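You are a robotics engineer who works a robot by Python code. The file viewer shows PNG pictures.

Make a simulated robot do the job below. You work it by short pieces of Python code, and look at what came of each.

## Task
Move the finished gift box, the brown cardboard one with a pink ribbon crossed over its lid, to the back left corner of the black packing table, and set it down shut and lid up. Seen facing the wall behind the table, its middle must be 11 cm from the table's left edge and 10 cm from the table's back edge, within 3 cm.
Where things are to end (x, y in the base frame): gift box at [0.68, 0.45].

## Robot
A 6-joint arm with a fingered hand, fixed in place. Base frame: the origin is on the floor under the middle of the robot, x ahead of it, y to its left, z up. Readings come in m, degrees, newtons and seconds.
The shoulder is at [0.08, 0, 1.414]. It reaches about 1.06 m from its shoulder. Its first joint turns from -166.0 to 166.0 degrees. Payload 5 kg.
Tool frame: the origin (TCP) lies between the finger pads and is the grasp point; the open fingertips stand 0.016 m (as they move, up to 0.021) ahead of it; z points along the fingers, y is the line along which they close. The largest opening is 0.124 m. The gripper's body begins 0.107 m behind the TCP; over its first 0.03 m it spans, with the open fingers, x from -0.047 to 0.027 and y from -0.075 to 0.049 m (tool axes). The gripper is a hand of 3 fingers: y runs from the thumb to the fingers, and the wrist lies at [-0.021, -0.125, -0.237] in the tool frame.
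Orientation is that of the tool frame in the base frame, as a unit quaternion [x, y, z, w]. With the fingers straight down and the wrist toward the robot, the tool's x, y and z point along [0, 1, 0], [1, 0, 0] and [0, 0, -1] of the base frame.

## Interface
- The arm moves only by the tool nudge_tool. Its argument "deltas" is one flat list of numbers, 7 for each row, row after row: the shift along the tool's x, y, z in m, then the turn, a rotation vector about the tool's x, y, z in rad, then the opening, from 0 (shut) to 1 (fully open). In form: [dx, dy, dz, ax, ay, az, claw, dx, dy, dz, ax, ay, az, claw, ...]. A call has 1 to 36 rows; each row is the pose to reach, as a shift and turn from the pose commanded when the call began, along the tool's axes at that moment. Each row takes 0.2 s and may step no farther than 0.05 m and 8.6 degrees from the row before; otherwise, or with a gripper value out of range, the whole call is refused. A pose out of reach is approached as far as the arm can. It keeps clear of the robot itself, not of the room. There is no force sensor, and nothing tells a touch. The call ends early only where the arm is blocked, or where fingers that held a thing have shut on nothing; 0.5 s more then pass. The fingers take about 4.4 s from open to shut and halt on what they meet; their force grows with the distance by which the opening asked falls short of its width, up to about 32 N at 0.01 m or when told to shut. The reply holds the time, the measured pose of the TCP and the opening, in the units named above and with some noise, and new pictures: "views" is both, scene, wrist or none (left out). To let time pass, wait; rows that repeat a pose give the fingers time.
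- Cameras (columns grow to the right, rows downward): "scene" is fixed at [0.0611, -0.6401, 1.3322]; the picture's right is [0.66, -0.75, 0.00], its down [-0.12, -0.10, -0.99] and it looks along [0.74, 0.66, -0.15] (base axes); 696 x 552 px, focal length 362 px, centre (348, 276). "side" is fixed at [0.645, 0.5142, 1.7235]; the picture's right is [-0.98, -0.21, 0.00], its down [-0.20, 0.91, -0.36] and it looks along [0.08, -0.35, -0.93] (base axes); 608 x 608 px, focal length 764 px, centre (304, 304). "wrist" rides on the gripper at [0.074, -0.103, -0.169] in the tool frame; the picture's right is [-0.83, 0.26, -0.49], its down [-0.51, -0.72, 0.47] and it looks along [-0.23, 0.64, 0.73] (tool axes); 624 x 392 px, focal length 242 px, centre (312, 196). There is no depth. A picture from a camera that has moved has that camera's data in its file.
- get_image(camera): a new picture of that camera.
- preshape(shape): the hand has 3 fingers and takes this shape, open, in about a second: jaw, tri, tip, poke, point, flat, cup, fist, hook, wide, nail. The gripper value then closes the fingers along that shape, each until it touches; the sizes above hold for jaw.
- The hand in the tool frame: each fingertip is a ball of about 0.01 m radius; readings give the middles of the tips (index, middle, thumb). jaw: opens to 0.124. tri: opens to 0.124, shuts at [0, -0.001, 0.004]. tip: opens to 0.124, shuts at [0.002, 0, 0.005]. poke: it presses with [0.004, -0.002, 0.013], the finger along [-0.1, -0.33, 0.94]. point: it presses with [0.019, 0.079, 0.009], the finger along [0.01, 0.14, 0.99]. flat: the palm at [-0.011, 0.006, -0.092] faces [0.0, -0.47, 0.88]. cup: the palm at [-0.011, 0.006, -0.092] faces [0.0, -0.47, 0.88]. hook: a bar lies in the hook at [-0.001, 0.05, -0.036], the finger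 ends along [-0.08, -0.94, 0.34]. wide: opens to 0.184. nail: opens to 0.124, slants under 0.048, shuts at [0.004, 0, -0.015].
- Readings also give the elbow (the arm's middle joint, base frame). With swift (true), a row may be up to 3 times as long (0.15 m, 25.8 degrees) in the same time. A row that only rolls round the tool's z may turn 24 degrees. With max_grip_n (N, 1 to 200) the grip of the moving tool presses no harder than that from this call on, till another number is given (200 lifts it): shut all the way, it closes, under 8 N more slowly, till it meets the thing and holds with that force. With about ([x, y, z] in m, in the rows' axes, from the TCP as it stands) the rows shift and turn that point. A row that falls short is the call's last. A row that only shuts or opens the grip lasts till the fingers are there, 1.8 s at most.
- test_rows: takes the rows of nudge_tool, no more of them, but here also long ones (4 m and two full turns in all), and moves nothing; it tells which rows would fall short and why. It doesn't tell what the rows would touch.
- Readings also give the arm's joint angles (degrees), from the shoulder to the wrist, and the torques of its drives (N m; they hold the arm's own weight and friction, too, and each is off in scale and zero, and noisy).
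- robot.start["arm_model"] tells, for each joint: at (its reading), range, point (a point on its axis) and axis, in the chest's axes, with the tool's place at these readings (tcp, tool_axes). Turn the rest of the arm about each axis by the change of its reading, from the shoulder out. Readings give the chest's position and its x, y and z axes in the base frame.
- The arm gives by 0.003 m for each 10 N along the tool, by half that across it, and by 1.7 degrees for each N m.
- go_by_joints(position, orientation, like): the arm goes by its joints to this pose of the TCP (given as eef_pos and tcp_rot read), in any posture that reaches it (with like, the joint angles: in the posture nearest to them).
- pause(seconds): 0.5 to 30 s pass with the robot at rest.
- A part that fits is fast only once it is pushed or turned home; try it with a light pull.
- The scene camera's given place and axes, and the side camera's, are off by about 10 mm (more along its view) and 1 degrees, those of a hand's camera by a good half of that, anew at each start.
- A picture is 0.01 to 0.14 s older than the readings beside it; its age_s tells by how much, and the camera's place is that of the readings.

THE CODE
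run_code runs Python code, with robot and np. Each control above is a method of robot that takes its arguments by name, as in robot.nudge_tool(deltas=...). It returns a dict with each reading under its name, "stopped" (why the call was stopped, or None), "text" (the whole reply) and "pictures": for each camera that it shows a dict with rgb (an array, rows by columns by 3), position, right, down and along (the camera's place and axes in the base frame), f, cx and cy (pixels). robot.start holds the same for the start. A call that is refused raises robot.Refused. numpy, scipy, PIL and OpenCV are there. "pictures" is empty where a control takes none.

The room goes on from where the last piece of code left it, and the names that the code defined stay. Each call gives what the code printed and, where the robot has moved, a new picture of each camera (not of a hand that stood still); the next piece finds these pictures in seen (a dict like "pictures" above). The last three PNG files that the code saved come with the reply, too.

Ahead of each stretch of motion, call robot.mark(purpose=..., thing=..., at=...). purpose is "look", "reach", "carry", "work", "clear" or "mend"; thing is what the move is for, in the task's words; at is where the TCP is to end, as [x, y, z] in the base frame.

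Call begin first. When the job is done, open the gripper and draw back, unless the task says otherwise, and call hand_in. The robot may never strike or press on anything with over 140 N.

Request:
begin()

```text
The code runs in /workdir/runs/start0.
t: 0.0
eef_pos: [0.6052, -0.0126, 1.0533]
tcp_rot: [0.706, 0.709, -0.001, 0.0]
gripper_width: 0.1238
shape: jaw
fingertips: [[0.0087, 0.071, 0.0039], [-0.0154, 0.0712, 0.0051], [0.0, -0.0725, 0.0021]]
joint angles: [5.0, 15.1, 0.0, 127.3, 3.1, -105.5, -3.2]
joint torques: [0.4, 13.88, 2.85, 9.06, 0.24, 1.42, 0.06]
elbow: [0.2252, -0.0129, 1.0228]
chest position: [0.0008, 0.0002, 1.4132]
chest axes: [[1.0, 0.0004, 0.0], [-0.0004, 1.0, 0.0], [0.0, 0.0, 1.0]]
at 0 s; pictures: scene, wrist, side
```

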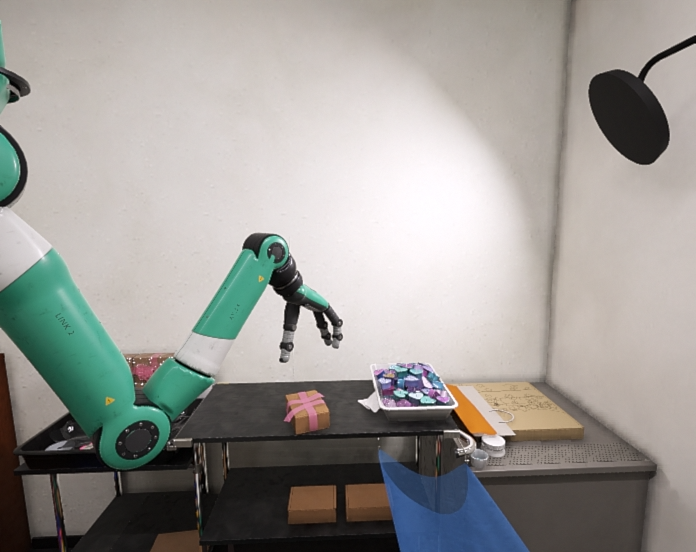

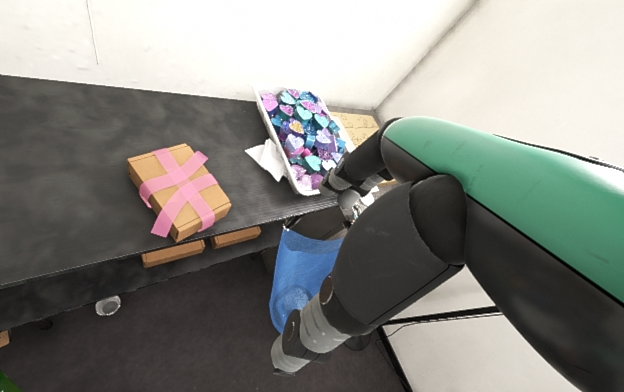

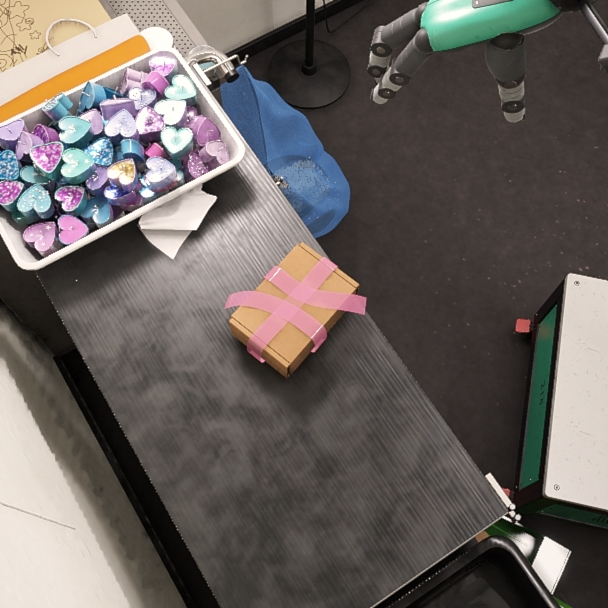

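```python
from PIL import Image
import cv2
S=robot.start
print(S.keys())
print(S['arm_model'])
P=S['pictures']
for k,v in P.items():
    print(k,{a:b for a,b in v.items() if a!='rgb'})
def crop(img,x0,y0,x1,y1,s,name):
    im=Image.fromarray(np.asarray(img).astype(np.uint8)).crop((x0,y0,x1,y1)).resize(((x1-x0)*s,(y1-y0)*s),Image.BICUBIC)
    im.save(name)
crop(P['side']['rgb'],210,225,380,395,6,'a.png')
crop(P['scene']['rgb'],270,375,350,445,12,'b.png')
crop(P['wrist']['rgb'],115,130,245,255,8,'c.png')
```

```text
dict_keys(['stopped', 'text', 't', 'eef_pos', 'tcp_rot', 'gripper_width', 'shape', 'fingertips', 'joint angles', 'joint torques', 'elbow', 'chest position', 'chest axes', 'pictures', 'arm_model'])
{'at': [4.98, 15.14, 0.0, 127.27, 3.1, -105.47, -3.21], 'range': [[-164.0, 164.0], [-66.0, 124.0], [0.0, 0.0], [2.0, 147.0], [-164.0, 164.0], [-115.0, 55.0], [-172.0, 172.0]], 'point': [[0.08, 0.0, 0.1069], [0.08, 0.0, 0.0002], [0.1124, -0.0028, -0.12], [0.2261, -0.0127, -0.3901], [0.3289, -0.0217, -0.3209], [0.481, -0.0349, -0.1226], [0.5231, -0.0349, -0.1785]], 'axis': [[0.0, 0.0, -1.0], [-0.0867, -0.9962, 0.0], [0.0, 0.0, 0.0], [-0.0867, -0.9962, 0.0], [0.6076, -0.0529, 0.7924], [-0.0439, -0.9985, -0.033], [0.6022, -0.0001, -0.7984]], 'slides': [False, False, False, False, False, False, False], 'tcp': [0.6059, -0.0136, -0.36], 'tool_axes': [[-0.0008, 1.0, -0.0007], [1.0, 0.0008, 0.0004], [0.0004, -0.0007, -1.0]]}
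scene {'position': array([ 0.0611, -0.6401,  1.3322]), 'right': array([ 0.664 , -0.7478,  0.    ]), 'down': array([-0.1153, -0.1024, -0.988 ]), 'along': array([ 0.7388,  0.656 , -0.1542]), 'f': 361.9, 'cx': 348.0, 'cy': 276.0, 'age_s': 0.102}
wrist {'position': array([0.5025, 0.0603, 1.2217]), 'right': array([ 0.2625, -0.8296,  0.4928]), 'down': array([-0.7219, -0.5078, -0.4702]), 'along': array([ 0.6403, -0.2322, -0.7321]), 'f': 242.4, 'cx': 312.0, 'cy': 196.0, 'age_s': 0.022}
side {'position': array([0.645 , 0.5142, 1.7235]), 'right': array([-0.9773, -0.2118,  0.    ]), 'down': array([-0.1975,  0.9115, -0.3609]), 'along': array([ 0.0764, -0.3527, -0.9326]), 'f': 763.7, 'cx': 304.0, 'cy': 304.0, 'age_s': 0.053}
at 0 s; pictures: a.png, b.png, c.png
```

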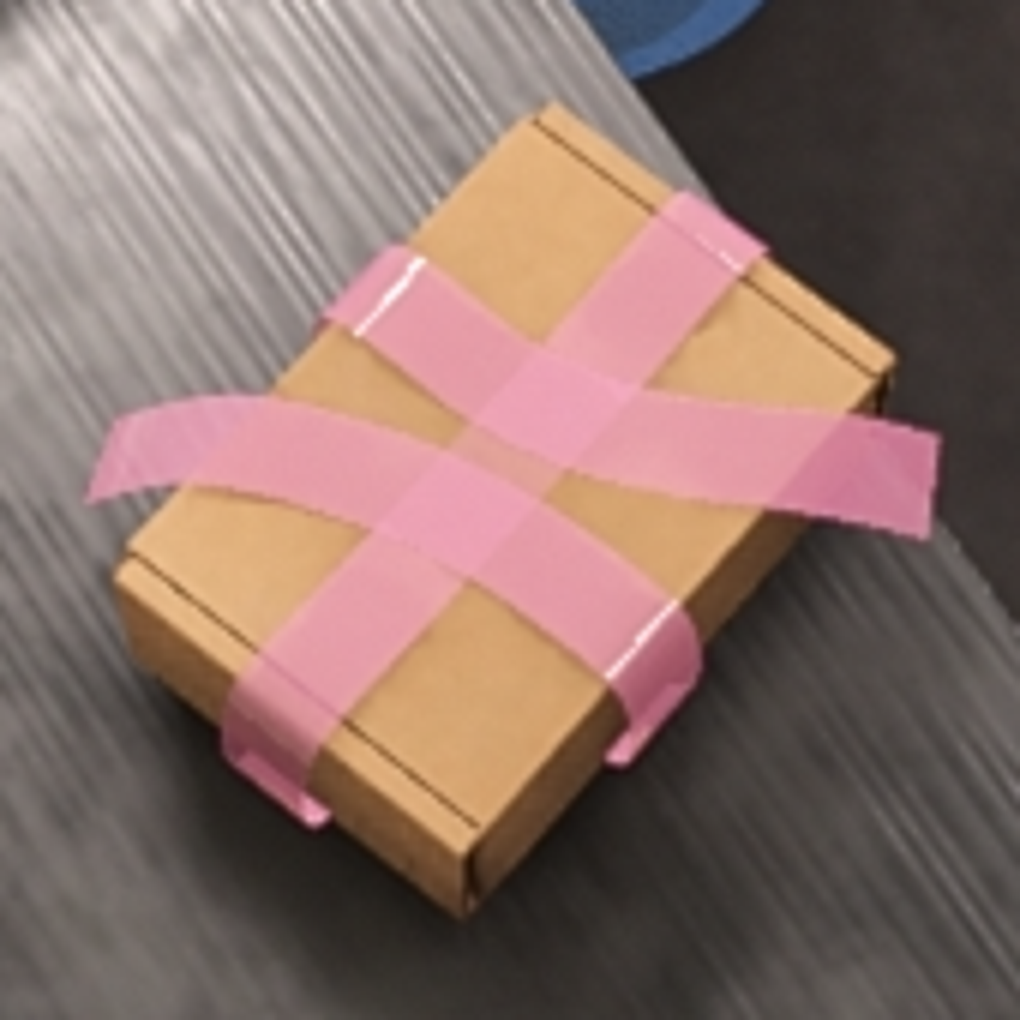

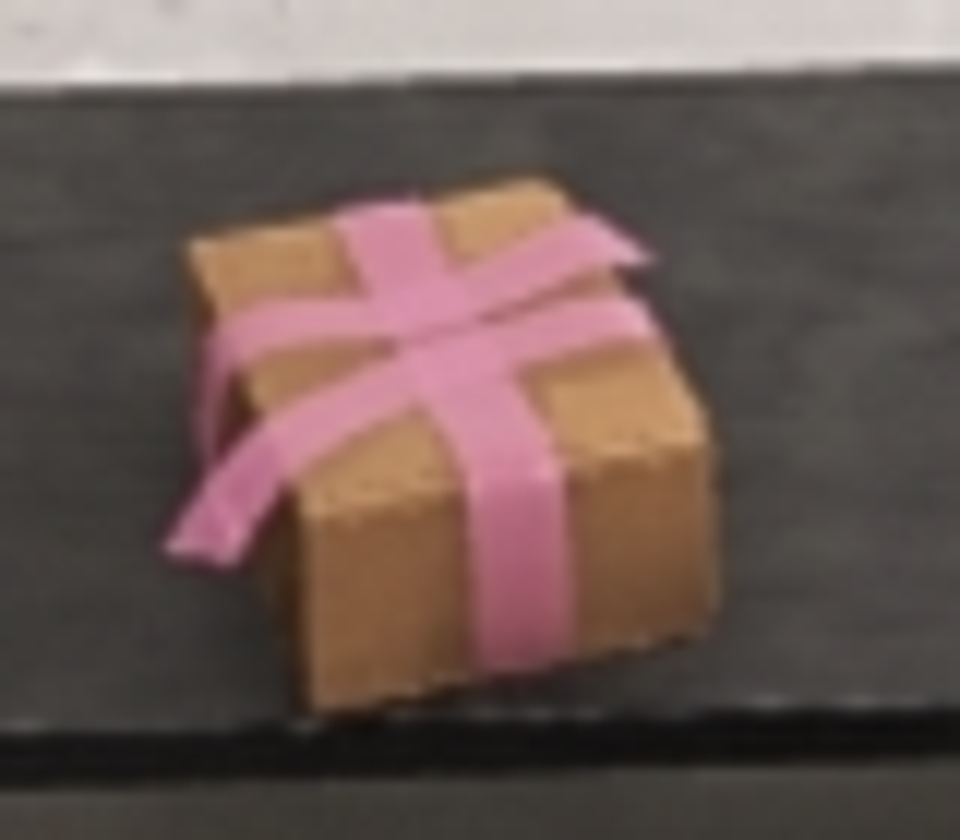

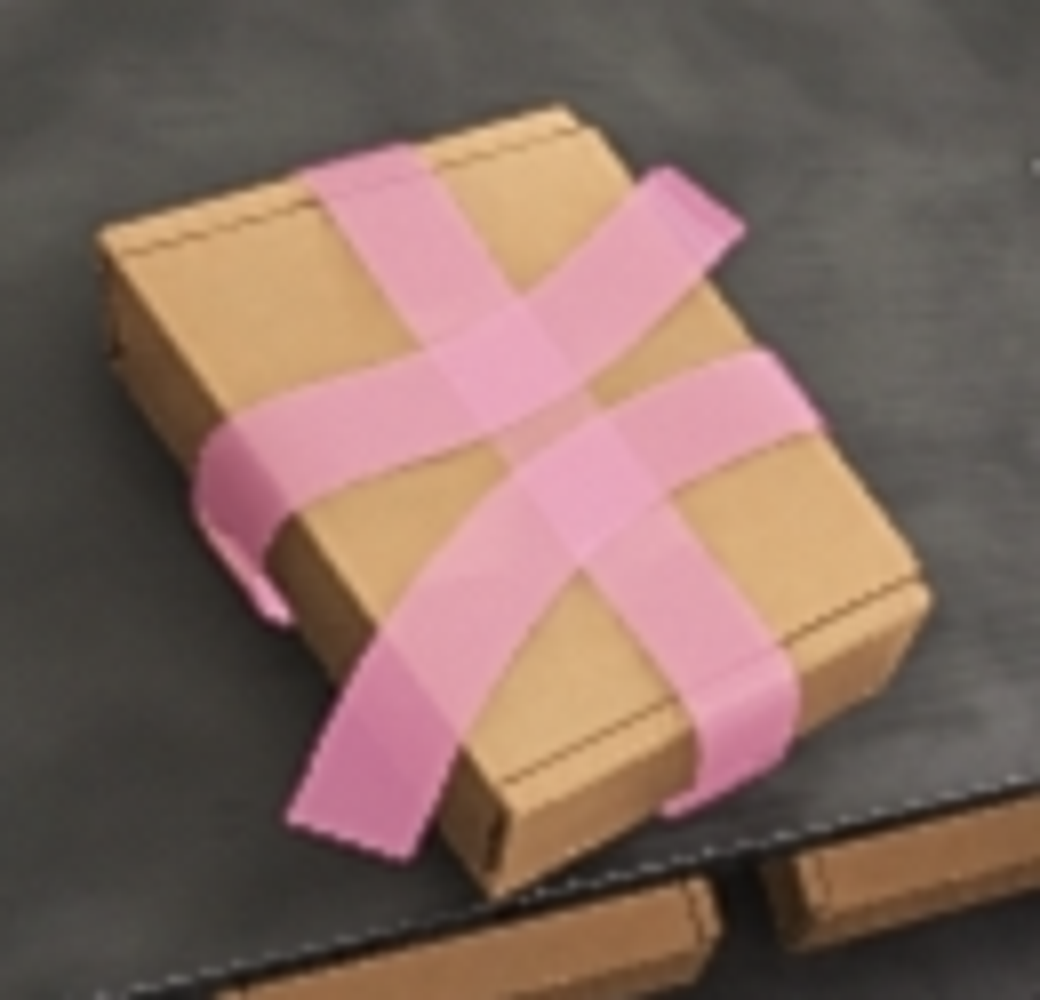

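```python
def ray(c,u,v):
    d=np.array(c['along'])+np.array(c['right'])*(u-c['cx'])/c['f']+np.array(c['down'])*(v-c['cy'])/c['f']
    return np.array(c['position']),d/np.linalg.norm(d)
def proj(c,p):
    d=np.array(p)-c['position']; z=d@c['along']
    return np.array([c['cx']+c['f']*(d@c['right'])/z,c['cy']+c['f']*(d@c['down'])/z])
def tri(rs):
    A=np.zeros((3,3));b=np.zeros(3)
    for o,d in rs:
        M=np.eye(3)-np.outer(d,d);A+=M;b+=M@o
    p=np.linalg.solve(A,b)
    return p,[np.linalg.norm(np.cross(p-o,d)) for o,d in rs]
def onz(c,u,v,z):
    o,d=ray(c,u,v);return o+d*(z-o[2])/d[2]
sd=lambda x,y:('side',210+x/6,225+y/6)
sc=lambda x,y:('scene',270+x/12,375+y/12)
wr=lambda x,y:('wrist',115+x/8,130+y/8)
obs={'FR':[sd(552,100),sc(712,440),wr(932,595)],'FL':[sd(897,357),sc(303,520),wr(512,815)],
'BL':[sd(465,858),sc(188,245),wr(97,238)],'BR':[sd(113,578),sc(545,178),wr(562,103)],
'FLb':[sc(312,715),wr(495,900)],'BLb':[sd(465,922),wr(113,365)],'FRb':[sc(718,628),wr(885,690)]}
np.set_printoptions(precision=4,suppress=True)
pts={}
for k,o in obs.items():
    p,e=tri([ray(P[c],u,v) for c,u,v in o]);pts[k]=p;print(k,p,np.round(e,4))
for a,b in [('FR','FL'),('FL','BL'),('BL','BR'),('BR','FR')]:
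    d=pts[b]-pts[a];print(a,b,np.linalg.norm(d),np.degrees(np.arctan2(d[1],d[0])))
crop(P['scene']['rgb'],130,330,490,480,4,'a.png')
crop(P['side']['rgb'],0,0,608,608,2,'b.png')
crop(P['wrist']['rgb'],0,0,624,392,2,'c.png')
```

```text
FR [0.756  0.0652 0.7757] [0.0112 0.0113 0.0087]
FL [0.6646 0.1128 0.7758] [0.0089 0.0127 0.0089]
BL [0.7348 0.2484 0.777 ] [0.0103 0.0169 0.0146]
BR [0.8256 0.2022 0.778 ] [0.0115 0.0148 0.0143]
FLb [0.6746 0.1172 0.7154] [0.009 0.009]
BLb [0.7242 0.2536 0.751 ] [0.0007 0.0007]
FRb [0.7694 0.0688 0.7141] [0.0062 0.0062]
FR FL 0.10307774613487886 152.49607404759166
FL BL 0.152744035590536 62.617836333488874
BL BR 0.10188295426417868 -27.021145276893854
BR FR 0.1536211888164114 -116.93418006255031
at 0 s; pictures: a.png, b.png, c.png
```

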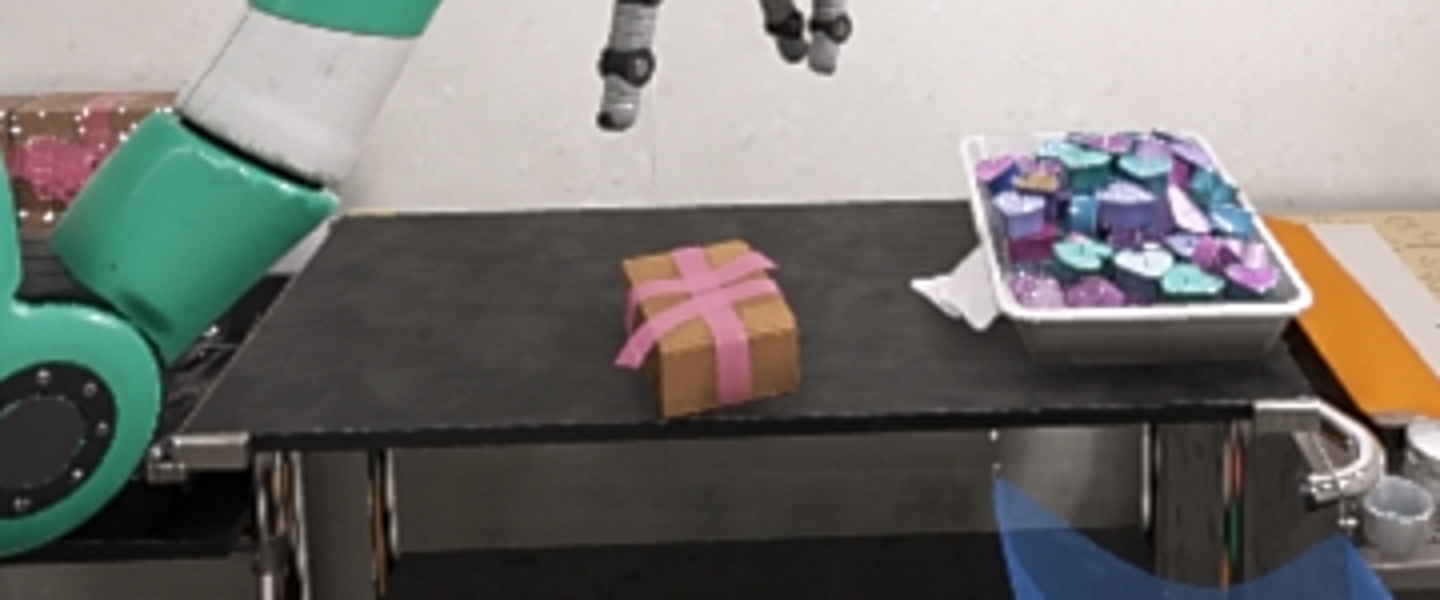

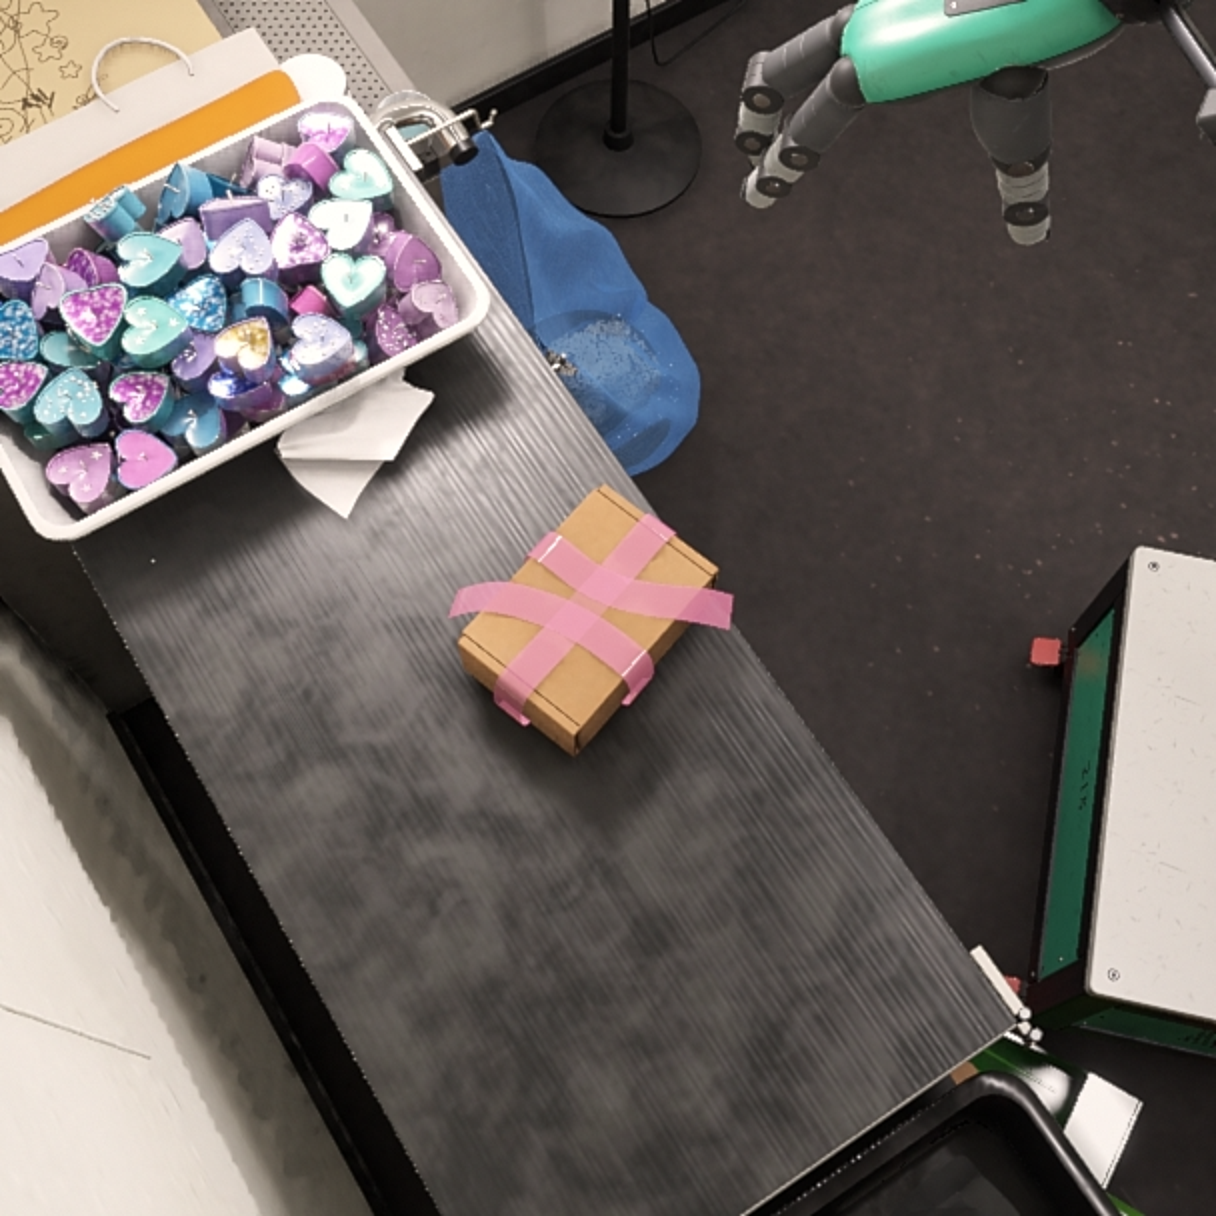

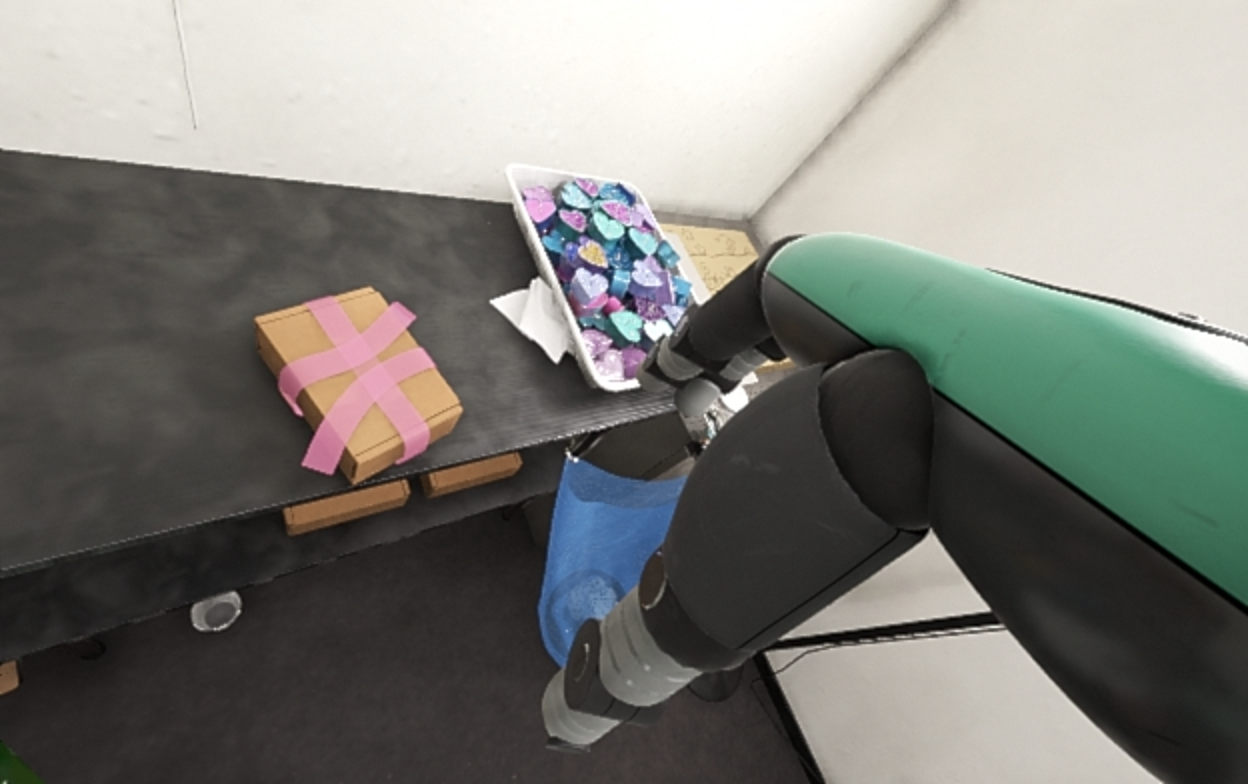

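```python
from scipy.spatial.transform import Rotation as Rot
from PIL import ImageDraw
def tips(r):
    R=Rot.from_quat(r['tcp_rot']).as_matrix();return np.array(r['eef_pos'])+np.array(r['fingertips'])@R.T
def cropm(c,x0,y0,x1,y1,s,name,pts3=(),uv=()):
    im=Image.fromarray(np.asarray(c['rgb']).astype(np.uint8)).crop((x0,y0,x1,y1)).resize(((x1-x0)*s,(y1-y0)*s),Image.BICUBIC)
    d=ImageDraw.Draw(im)
    for q in [proj(c,p) for p in pts3]+list(uv):
        x,y=(q[0]-x0)*s,(q[1]-y0)*s
        d.line([x-7,y,x+7,y],fill=(255,0,0));d.line([x,y-7,x,y+7],fill=(255,0,0))
    im.save(name)
T0=tips(S);print(T0)
cropm(P['side'],350,0,550,140,6,'a.png',T0)
cropm(P['scene'],265,295,355,375,12,'b.png',T0)
cropm(P['wrist'],230,130,400,392,4,'c.png',T0)
for k in P: print(k,[proj(P[k],t) for t in T0])
```

```text
[[ 0.6762 -0.0036  1.0493]
 [ 0.6765 -0.0277  1.0481]
 [ 0.5327 -0.0129  1.0513]]
scene [array([321.29  , 332.6919]), array([328.1588, 335.1038]), array([277.7657, 347.6111])]
wrist [array([325.1025, 184.6191]), array([343.0219, 196.6798]), array([288.9619, 339.7057])]
side [array([378.346 ,  83.6414]), array([381.9403,  66.1737]), array([514.2393,  99.1826])]
at 0 s; pictures: a.png, b.png, c.png
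```

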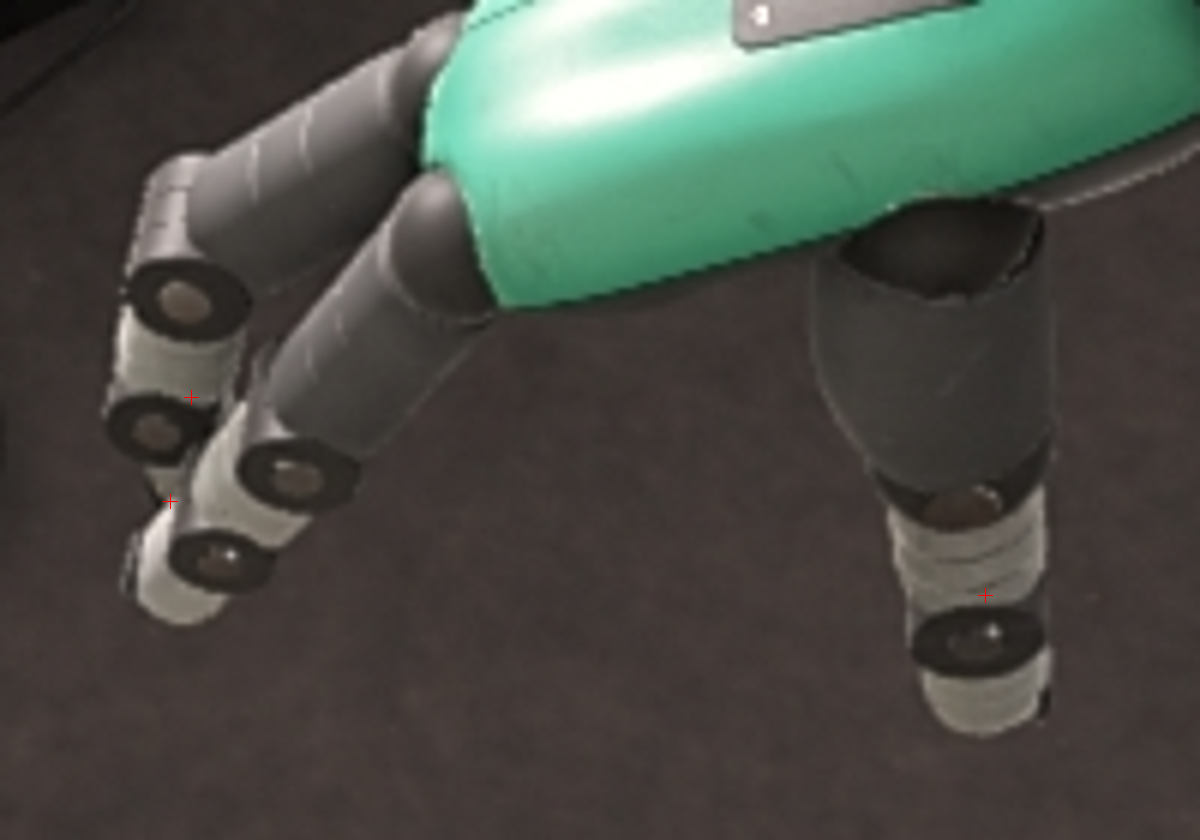

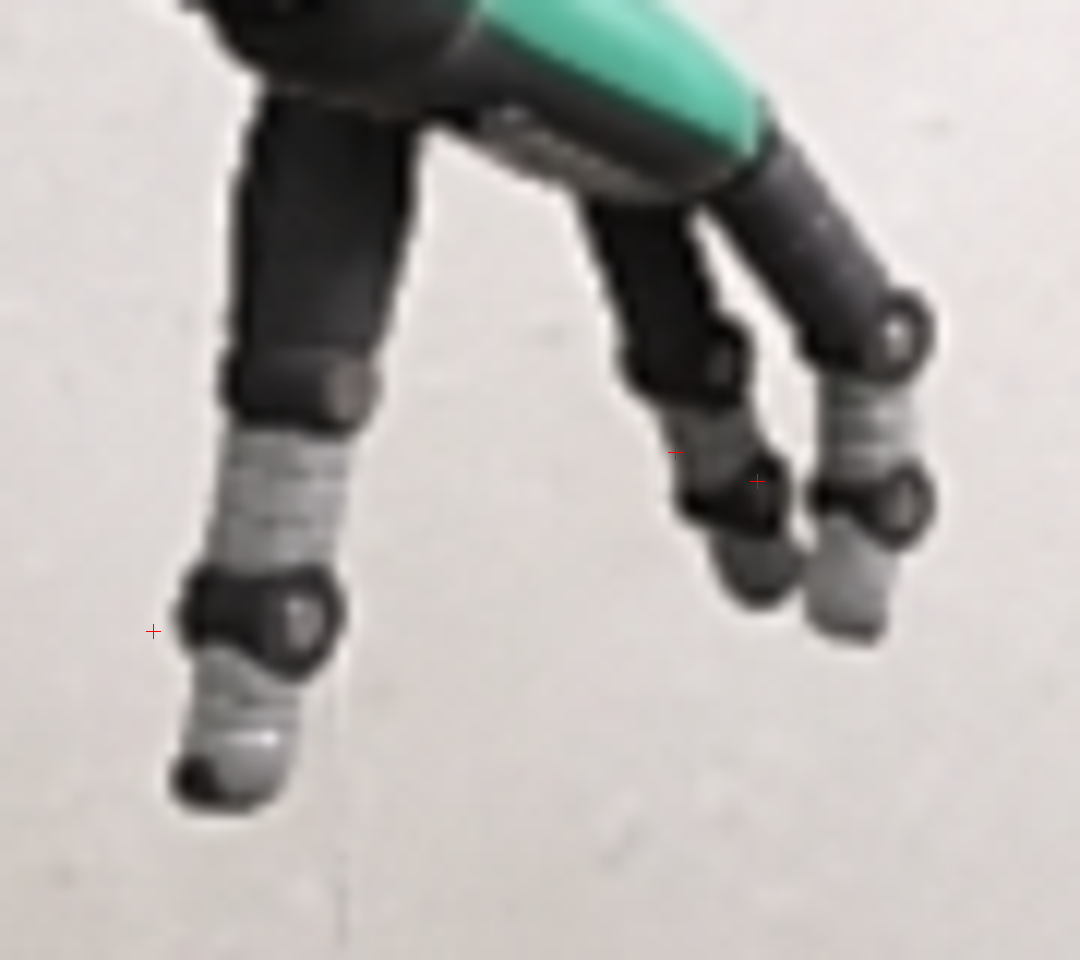

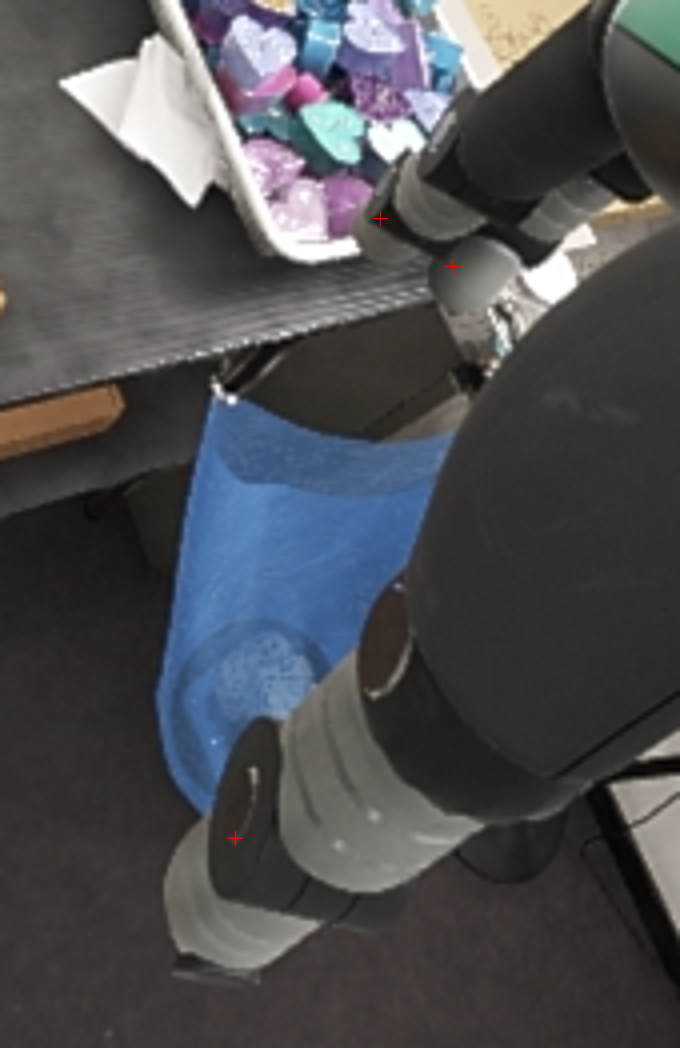

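```python
from scipy.optimize import least_squares
def corr(c,x):
    M=np.array([c['right'],c['down'],c['along']]).T
    M2=M@Rot.from_rotvec(x[3:6]).as_matrix()
    d=dict(c);d['position']=np.array(c['position'])+M@x[:3];d['right'],d['down'],d['along']=M2.T
    return d
def boxpts(b):
    cx,cy,zt,H,L,W,yaw=b
    u=np.array([np.cos(yaw),np.sin(yaw),0]);v=np.array([-np.sin(yaw),np.cos(yaw),0]);o={}
    for k,(a,s) in dict(FR=(-1,-1),FL=(-1,1),BL=(1,1),BR=(1,-1)).items():
        p=np.array([cx,cy,zt])+a*L/2*u+s*W/2*v
        o[k+'b']=p;o[k]=p+[0,0,H]
    return o
obs['BRb']=[sd(133,662)]
known=[('side',T0[0],380,96.7,1),('side',T0[2],513.8,113.3,1),('scene',T0[2],284.6,358.3,.8),('scene',T0[0],328.3,342.1,.8),('scene',T0[1],335.4,344.8,.8),
('wrist',T0[0],328.3,186.8,2.5),('wrist',T0[1],347.5,198.8,2.5),('wrist',T0[2],288.5,353,5)]
free=[[('side',173,258.5),('wrist',245,150.5),('scene',358,401)],
[('side',217,197),('wrist',278.3,181.7),('scene',375,412.5)],
[('side',75,528.5),('wrist',97.5,64)],
[('side',506,513.5),('scene',175,439.3)],
[('side',122,172),('wrist',296.5,126.5),('scene',389.5,375)]]
edges={'front':[('side',306,225),('side',380,330),('side',486,476),('scene',270,436),('scene',350,433.8),('scene',195,438.3),('wrist',245,227.5),('wrist',130,254),('wrist',0,285)],
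'back':[('side',38,274),('side',115,415),('side',218,604),('scene',270,382.5),('scene',350,380.5),('scene',220,383.7),('wrist',0,74.5),('wrist',254,101.5)],
'left':[('side',502,516),('side',372,607),('scene',214,384.5),('scene',177,437.5)]}
ci={'scene':0,'side':6,'wrist':12}
def res(x):
    C={k:corr(P[k],x[i:i+6]) for k,i in ci.items()};r=[]
    for k,i in ci.items():
        s=.6 if k=='wrist' else 1
        r+=list(x[i:i+3]/(np.array([.007,.007,.012])*s))+list(x[i+3:i+6]/(np.radians(.7)*s))
    B=boxpts(x[18:25])
    for k,o in obs.items():
        for c,u,v in o:r+=list((proj(C[c],B[k])-[u,v])/.7)
    for c,p,u,v,s in known:r+=list((proj(C[c],p)-[u,v])/s)
    th,df,db,dl=x[25:29];n=np.array([np.cos(th),np.sin(th),0]);l=np.array([-np.sin(th),np.cos(th),0])
    for e,(nn,dd) in dict(front=(n,df),back=(n,db),left=(l,dl)).items():
        for c,u,v in edges[e]: r.append((onz(C[c],u,v,x[20])@nn-dd)/{'scene':.006,'side':.002,'wrist':.003}[c])
    for j,o in enumerate(free):
        for c,u,v in o:r+=list((proj(C[c],x[29+3*j:32+3*j])-[u,v])/1.2)
    return np.array(r)
x0=np.r_[np.zeros(18),.745,.157,.72,.055,.153,.102,np.radians(63),np.radians(45),.55,.9,-.05,np.concatenate([tri([ray(P[c],u,v) for c,u,v in o])[0] for o in free])]
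sol=least_squares(res,x0,loss='soft_l1');X=sol.x
sg=np.sqrt(np.diag(np.linalg.inv(sol.jac.T@sol.jac)))
for k,i in ci.items():print(k,X[i:i+3],np.degrees(X[i+3:i+6]))
print('box',X[18:24],np.degrees(X[24]),sg[18:25]);print('table',np.degrees(X[25]),X[26:29]);print(X[29:].reshape(-1,3));print(np.round(res(X),1))
th,df,db,dl=X[25:29];n=np.array([np.cos(th),np.sin(th),0]);l=np.array([-np.sin(th),np.cos(th),0])
print('target',n*(db-.10)+l*(dl-.11),'wall',X[35:38]@n)
```

```text
scene [-0.0017 -0.0049  0.0029] [ 1.1469 -0.953   0.4652]
side [-0.0025 -0.0046 -0.0068] [ 0.4324  0.1145 -0.3808]
wrist [-0.001  -0.0013  0.0095] [ 0.1988  0.1763 -0.1033]
box [0.735  0.1575 0.7607 0.05   0.1475 0.0976] 63.081834681013916 [0.0019 0.002  0.0033 0.0013 0.0013 0.001  0.0061]
table 44.796262382534884 [ 0.5453  0.9013 -0.047 ]
[[0.92   0.1117 0.7631]
 [0.8826 0.0091 0.7734]
 [0.9496 0.4854 0.7158]
 [0.4229 0.3535 0.7579]
 [0.9978 0.0395 0.8484]]
[-0.2 -0.7  0.2  1.6 -1.4  0.7 -0.4 -0.7 -0.6  0.6  0.2 -0.5 -0.2 -0.3
  1.3  0.5  0.4 -0.2 -0.1  0.2 -0.3 -0.3  0.5  0.4 -0.1  0.1  0.6 -0.4
  0.9  0.  -0.4 -0.  -0.2 -0.1 -0.2 -0.7  0.1  0.2 -0.1  0.6  0.3  0.6
  0.3  0.2 -0.2  0.   0.4  0.5 -0.6  0.2 -0.6  0.5 -0.3 -0.5 -0.1 -1.4
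 -0.3 -0.2  0.3 -0.4  0.3 -0.4  0.   0.4 -0.2  0.1 -0.9 -0.2 -1.2  0.
 -0.1 -0.2  0.1  0.3 -1.1  0.  -0.3  0.1 -0.1  0.4  0.3 -0.2  0.1  0.5
 -0.2 -0.4  0.1  0.  -0.2 -0.2  0.2  0.6 -0.8  0.   0.2  0.4  0.1 -0.
 -0.2  0.2  0.2  0.2 -0.2  0.2  0.   0.   0.   0.1 -0.  -0.1 -0.1 -0.2
 -0.   0.   0.1  0.1 -0.   0.1 -0. ]
target [0.6793 0.4532 0.    ] wall 1.0158768636183424
at 0 s; pictures: none, as the robot has not moved
```

```python
def Rdown(yaw_deg):
    a=np.radians(yaw_deg);y=np.array([np.cos(a),np.sin(a),0]);z=np.array([0,0,-1.]);return np.array([np.cross(y,z),y,z]).T
cmd={'p':np.array([0.6056,-0.0131,1.0535]),'R':Rdown(0.1)}
def rows(poses):
    o=[]
    for p,R,g in poses:
        o+=list(cmd['R'].T@(np.array(p)-cmd['p']))+list(Rot.from_matrix(cmd['R'].T@R).as_rotvec())+[g]
    return [float(a) for a in o]
def go(poses,**k):
    r=robot.nudge_tool(deltas=rows(poses),**k)
    cmd['p']=np.array(poses[-1][0],float);cmd['R']=poses[-1][1]
    print(r['text']);print('cmd',cmd['p'])
    return r
gy=np.degrees(X[24])-90;bc=X[18:20]
for py in (gy,gy+22):
    t=robot.test_rows(deltas=rows([([*bc,.87],Rdown(gy),1),([*bc,.79],Rdown(gy),1),([*bc,.85],Rdown(gy),1),([.68,.45,.85],Rdown(py),1),([.68,.45,.785],Rdown(py),1),([.68,.45,.9],Rdown(py),1)]))
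    print(py,t['text'])
```

```text
-26.918165318986084 every row is in reach
fingertips at the last pose, as now bent (base frame): [[0.748, 0.425, 0.896], [0.738, 0.402, 0.895], [0.617, 0.482, 0.898]]
-4.918165318986084 every row is in reach
fingertips at the last pose, as now bent (base frame): [[0.752, 0.452, 0.896], [0.751, 0.427, 0.895], [0.609, 0.456, 0.898]]
at 0 s; pictures: scene, wrist, side
```

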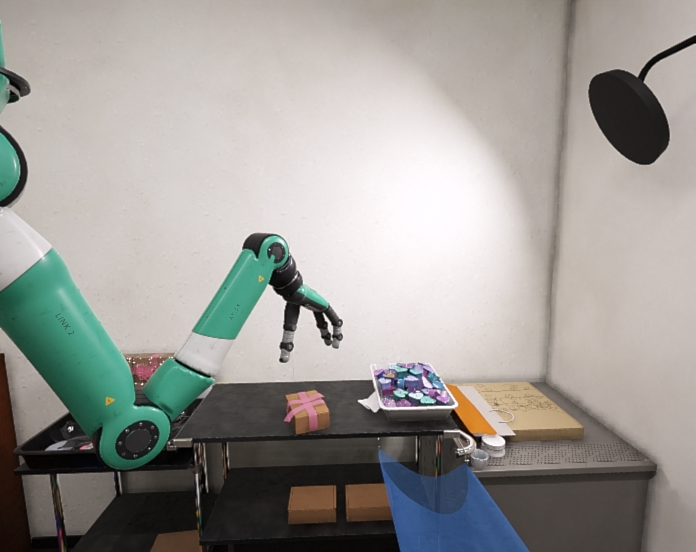

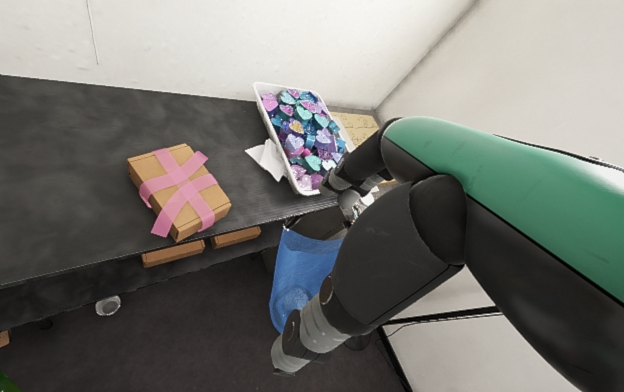

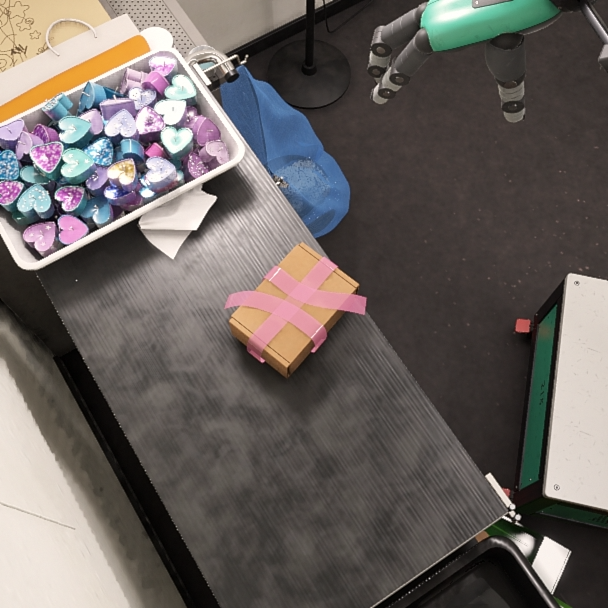

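```python
from math import comb
def bez(ctrl,N,ease=True):
    ctrl=np.array(ctrl,float);m=len(ctrl)-1;t=np.linspace(0,1,500)
    c=sum(comb(m,i)*((1-t)**(m-i)*t**i)[:,None]*ctrl[i] for i in range(m+1))
    s=np.r_[0,np.cumsum(np.linalg.norm(np.diff(c,axis=0),axis=1))];s/=s[-1]
    u=np.arange(1,N+1)/N;u=u*u*(3-2*u)
    return np.array([np.interp(u,s,c[:,k]) for k in range(3)]).T,u
g=np.r_[bc,0.79]+Rdown(gy)[:,0]*0.002
pre=g+[0,0,0.06]
pp,u=bez([cmd['p'],[g[0],g[1],0.96],pre],12)
print(np.linalg.norm(np.diff(np.vstack([cmd['p'],pp]),axis=0),axis=1).max())
robot.mark(purpose='reach',thing='gift box',at=[float(a) for a in g])
r1=go([(p,Rdown(0.1+(gy-0.1)*a),1) for p,a in zip(pp,u)],views='both')
```

```text
0.0386809242248342
t: 2.9
eef_pos: [0.7368, 0.1587, 0.8501]
tcp_rot: [0.852, 0.524, -0.002, 0.002]
gripper_width: 0.1239
shape: jaw
fingertips: [[0.0087, 0.071, 0.0039], [-0.0154, 0.0712, 0.0051], [0.0, -0.0725, 0.0021]]
joint angles: [-20.2, 23.5, 0.0, 78.4, -27.2, -76.4, 47.3]
joint torques: [0.32, 19.56, 2.94, 11.78, -0.79, 1.16, -0.06]
elbow: [0.2711, 0.0696, 1.0484]
joints allow a turn about the tool's z of: [70.0, -130.0]
chest position: [0.0008, 0.0002, 1.4132]
chest axes: [[1.0, 0.0004, 0.0], [-0.0004, 1.0, 0.0], [0.0, 0.0, 1.0]]
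cmd [0.736  0.1593 0.85  ]
at 3 s; pictures: scene, wrist, side
```

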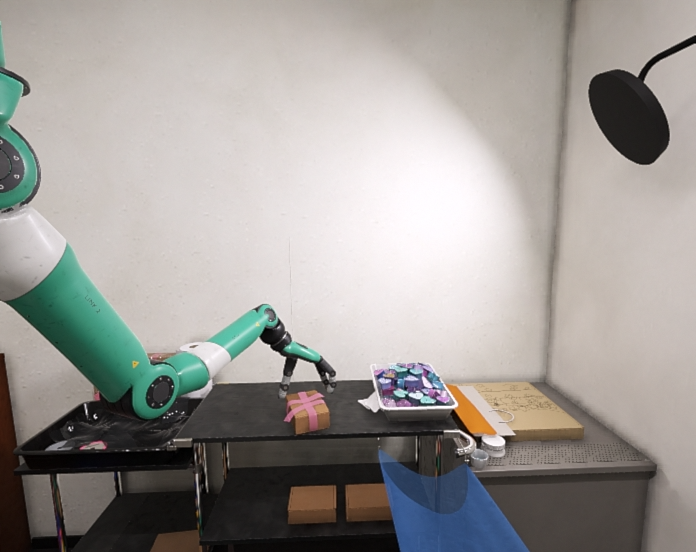

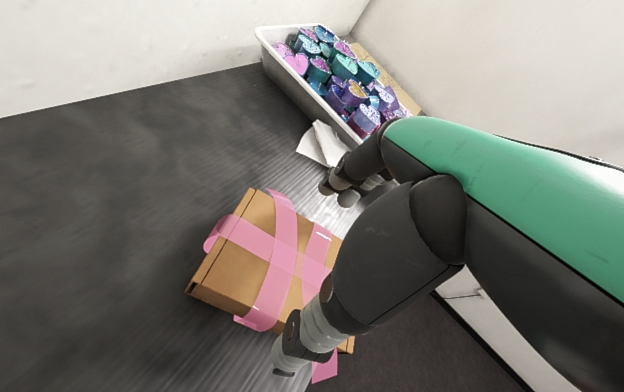

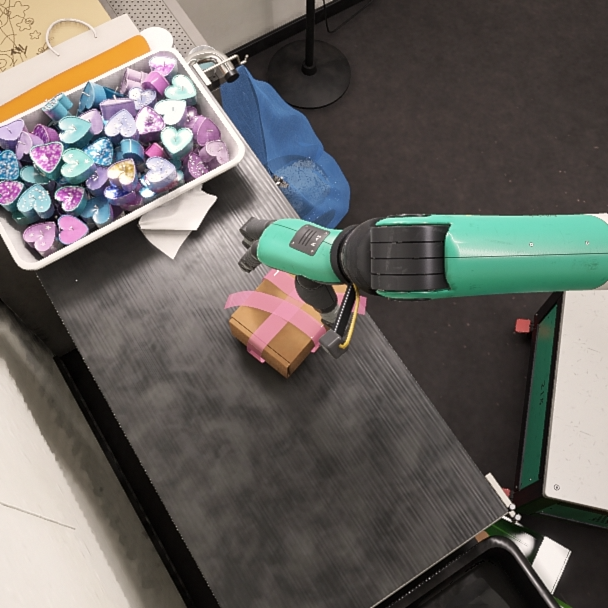

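```python
P1=dict(seen)
C1={k:corr(P1[k],X[i:i+6]) for k,i in ci.items()}
B=boxpts(X[18:25]);T1=tips(r1)
cropm(C1['wrist'],160,110,400,392,4,'a.png',list(B.values())+list(T1)+list(X[29:35].reshape(-1,3)))
cropm(C1['scene'],260,350,360,445,10,'b.png',list(B.values())+list(T1))
```

```text
at 3 s; pictures: a.png, b.png
```

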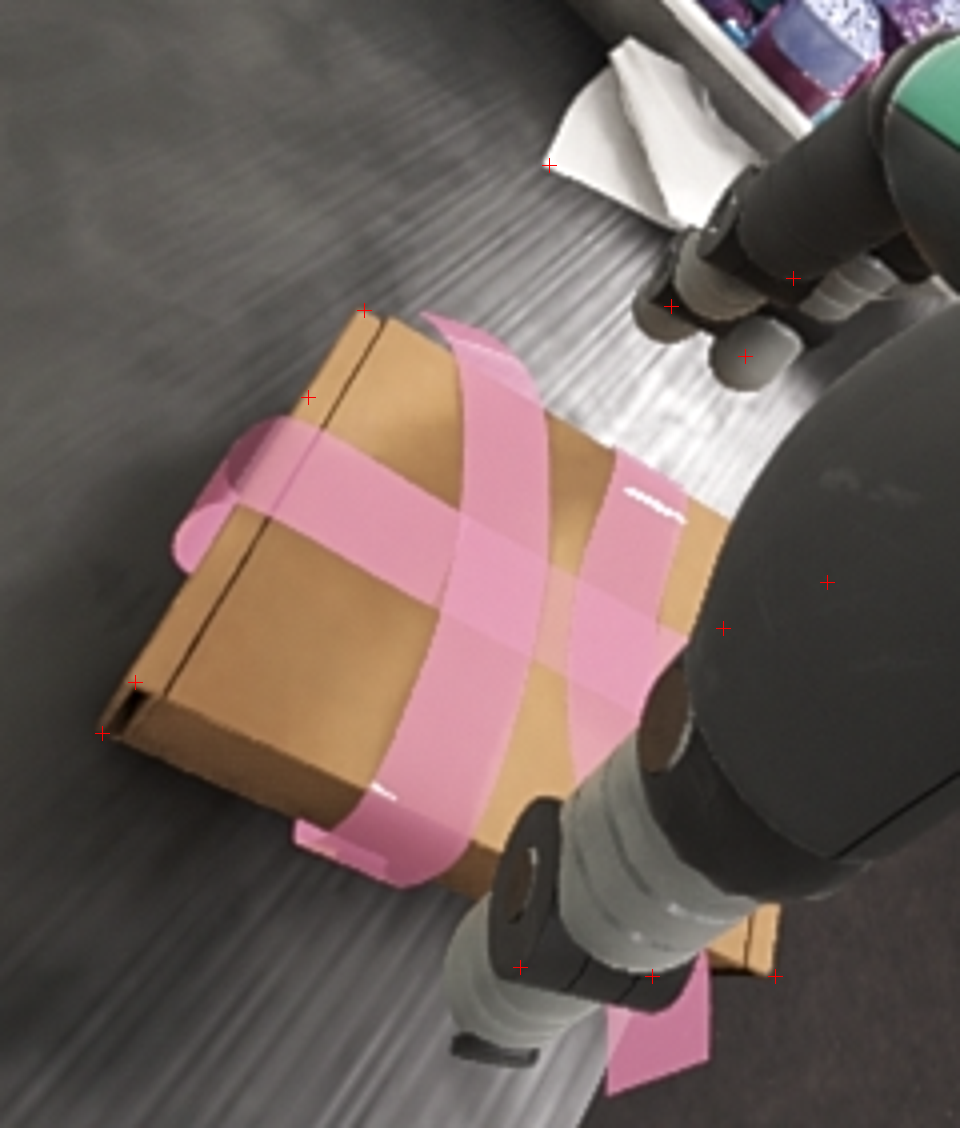

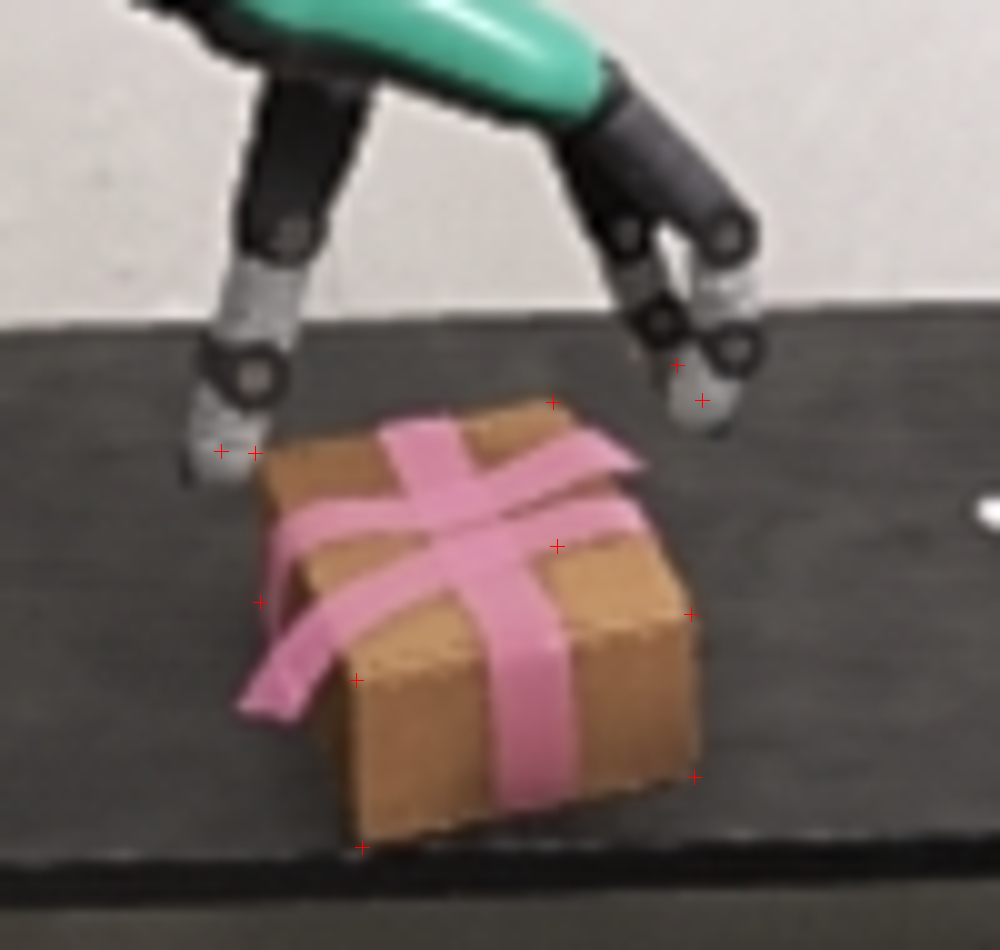

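```python
g2=g+np.array([-0.0007,0.0004,-0.001])
pp,u=bez([cmd['p'],g2],5)
robot.mark(purpose='reach',thing='gift box',at=[float(a) for a in g2])
r2=go([(p,Rdown(gy),1) for p in pp]+[(g2,Rdown(gy),0)],views='both',max_grip_n=15)
```

```text
t: 6.1
eef_pos: [0.7378, 0.1574, 0.7879]
tcp_rot: [0.852, 0.524, -0.002, 0.002]
gripper_width: 0.095
shape: jaw
fingertips: [[0.0096, 0.0583, 0.0048], [-0.0151, 0.0602, 0.0056], [0.0, -0.058, 0.0021]]
joint angles: [-20.1, 23.4, 0.0, 69.1, -28.5, -68.1, 51.9]
joint torques: [0.34, 21.27, 2.74, 12.08, -0.8, 1.2, -0.07]
elbow: [0.265, 0.0699, 1.0501]
joints allow a turn about the tool's z of: [50.0, -110.0]
chest position: [0.0009, 0.0002, 1.4132]
chest axes: [[1.0, 0.0004, -0.0001], [-0.0004, 1.0, 0.0], [0.0001, 0.0, 1.0]]
cmd [0.7353 0.1597 0.789 ]
at 6 s; pictures: scene, wrist, side
```

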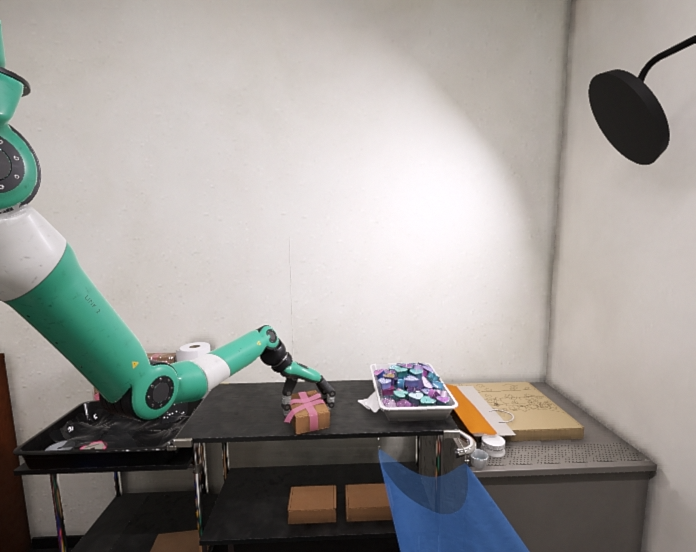

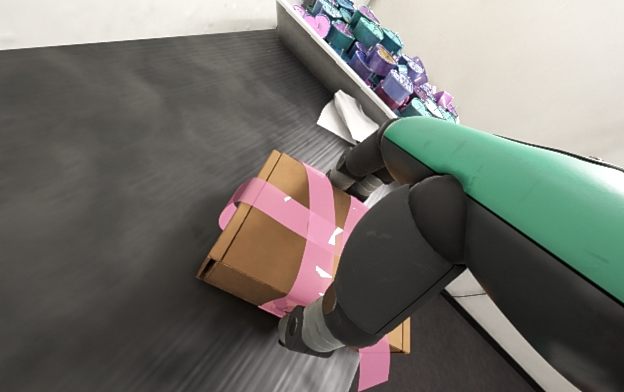

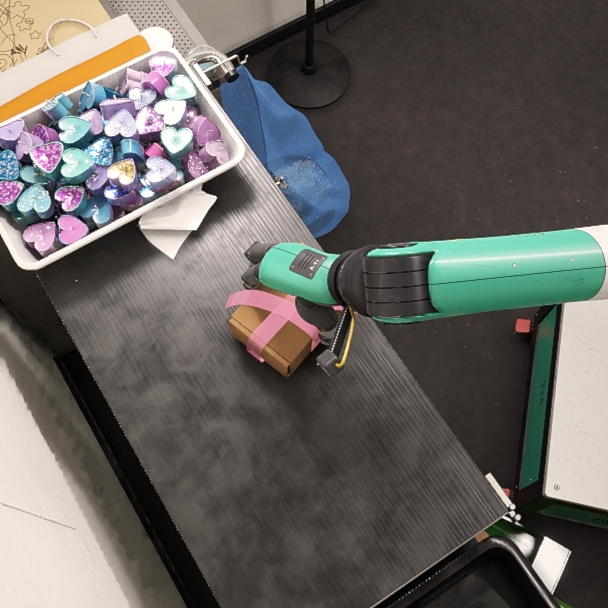

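```python
P2=dict(seen);C2={k:corr(P2[k],X[i:i+6]) for k,i in ci.items()}
zt=X[20];cor=n*db+l*dl+[0,0,zt]
bt=X[18:25].copy();bt[:2]=[.68,.451];bt[6]+=np.radians(22)
cropm(C2['scene'],120,320,290,450,6,'a.png',list(boxpts(bt).values())+[cor])
cropm(C1['scene'],120,320,290,450,6,'b.png',list(boxpts(bt).values())+[cor])
for uv in [(195,346),(210,346),(178,347)]:
    o,d=ray(C2['scene'],*uv)
    for nn in (.8,.9,.96):
        p=o+d*(nn-o@n)/(d@n);print(uv,nn,p,'l',round(p@l,3))
cam=np.array([.68,.451,.789])+Rdown(gy+22)@np.array([.074,-.103,-.169]);print(cam,cam@n,cam@l)
cropm(C2['wrist'],170,110,430,392,4,'c.png',list(B.values())+list(tips(r2)))
```

```text
(195, 346) 0.8 [0.5827 0.5486 0.9422] l -0.021
(195, 346) 0.9 [0.6259 0.647  0.9094] l 0.018
(195, 346) 0.96 [0.6518 0.706  0.8897] l 0.042
(210, 346) 0.8 [0.618 0.513 0.941] l -0.071
(210, 346) 0.9 [0.6641 0.6085 0.9081] l -0.036
(210, 346) 0.96 [0.6918 0.6658 0.8884] l -0.015
(178, 347) 0.8 [0.5427 0.5889 0.94  ] l 0.035
(178, 347) 0.9 [0.5825 0.6906 0.9071] l 0.08
(178, 347) 0.96 [0.6065 0.7517 0.8873] l 0.106
[0.5837 0.5336 0.958 ] 0.7901584514754942 -0.0326628122803749
at 6 s; pictures: a.png, b.png, c.png
```

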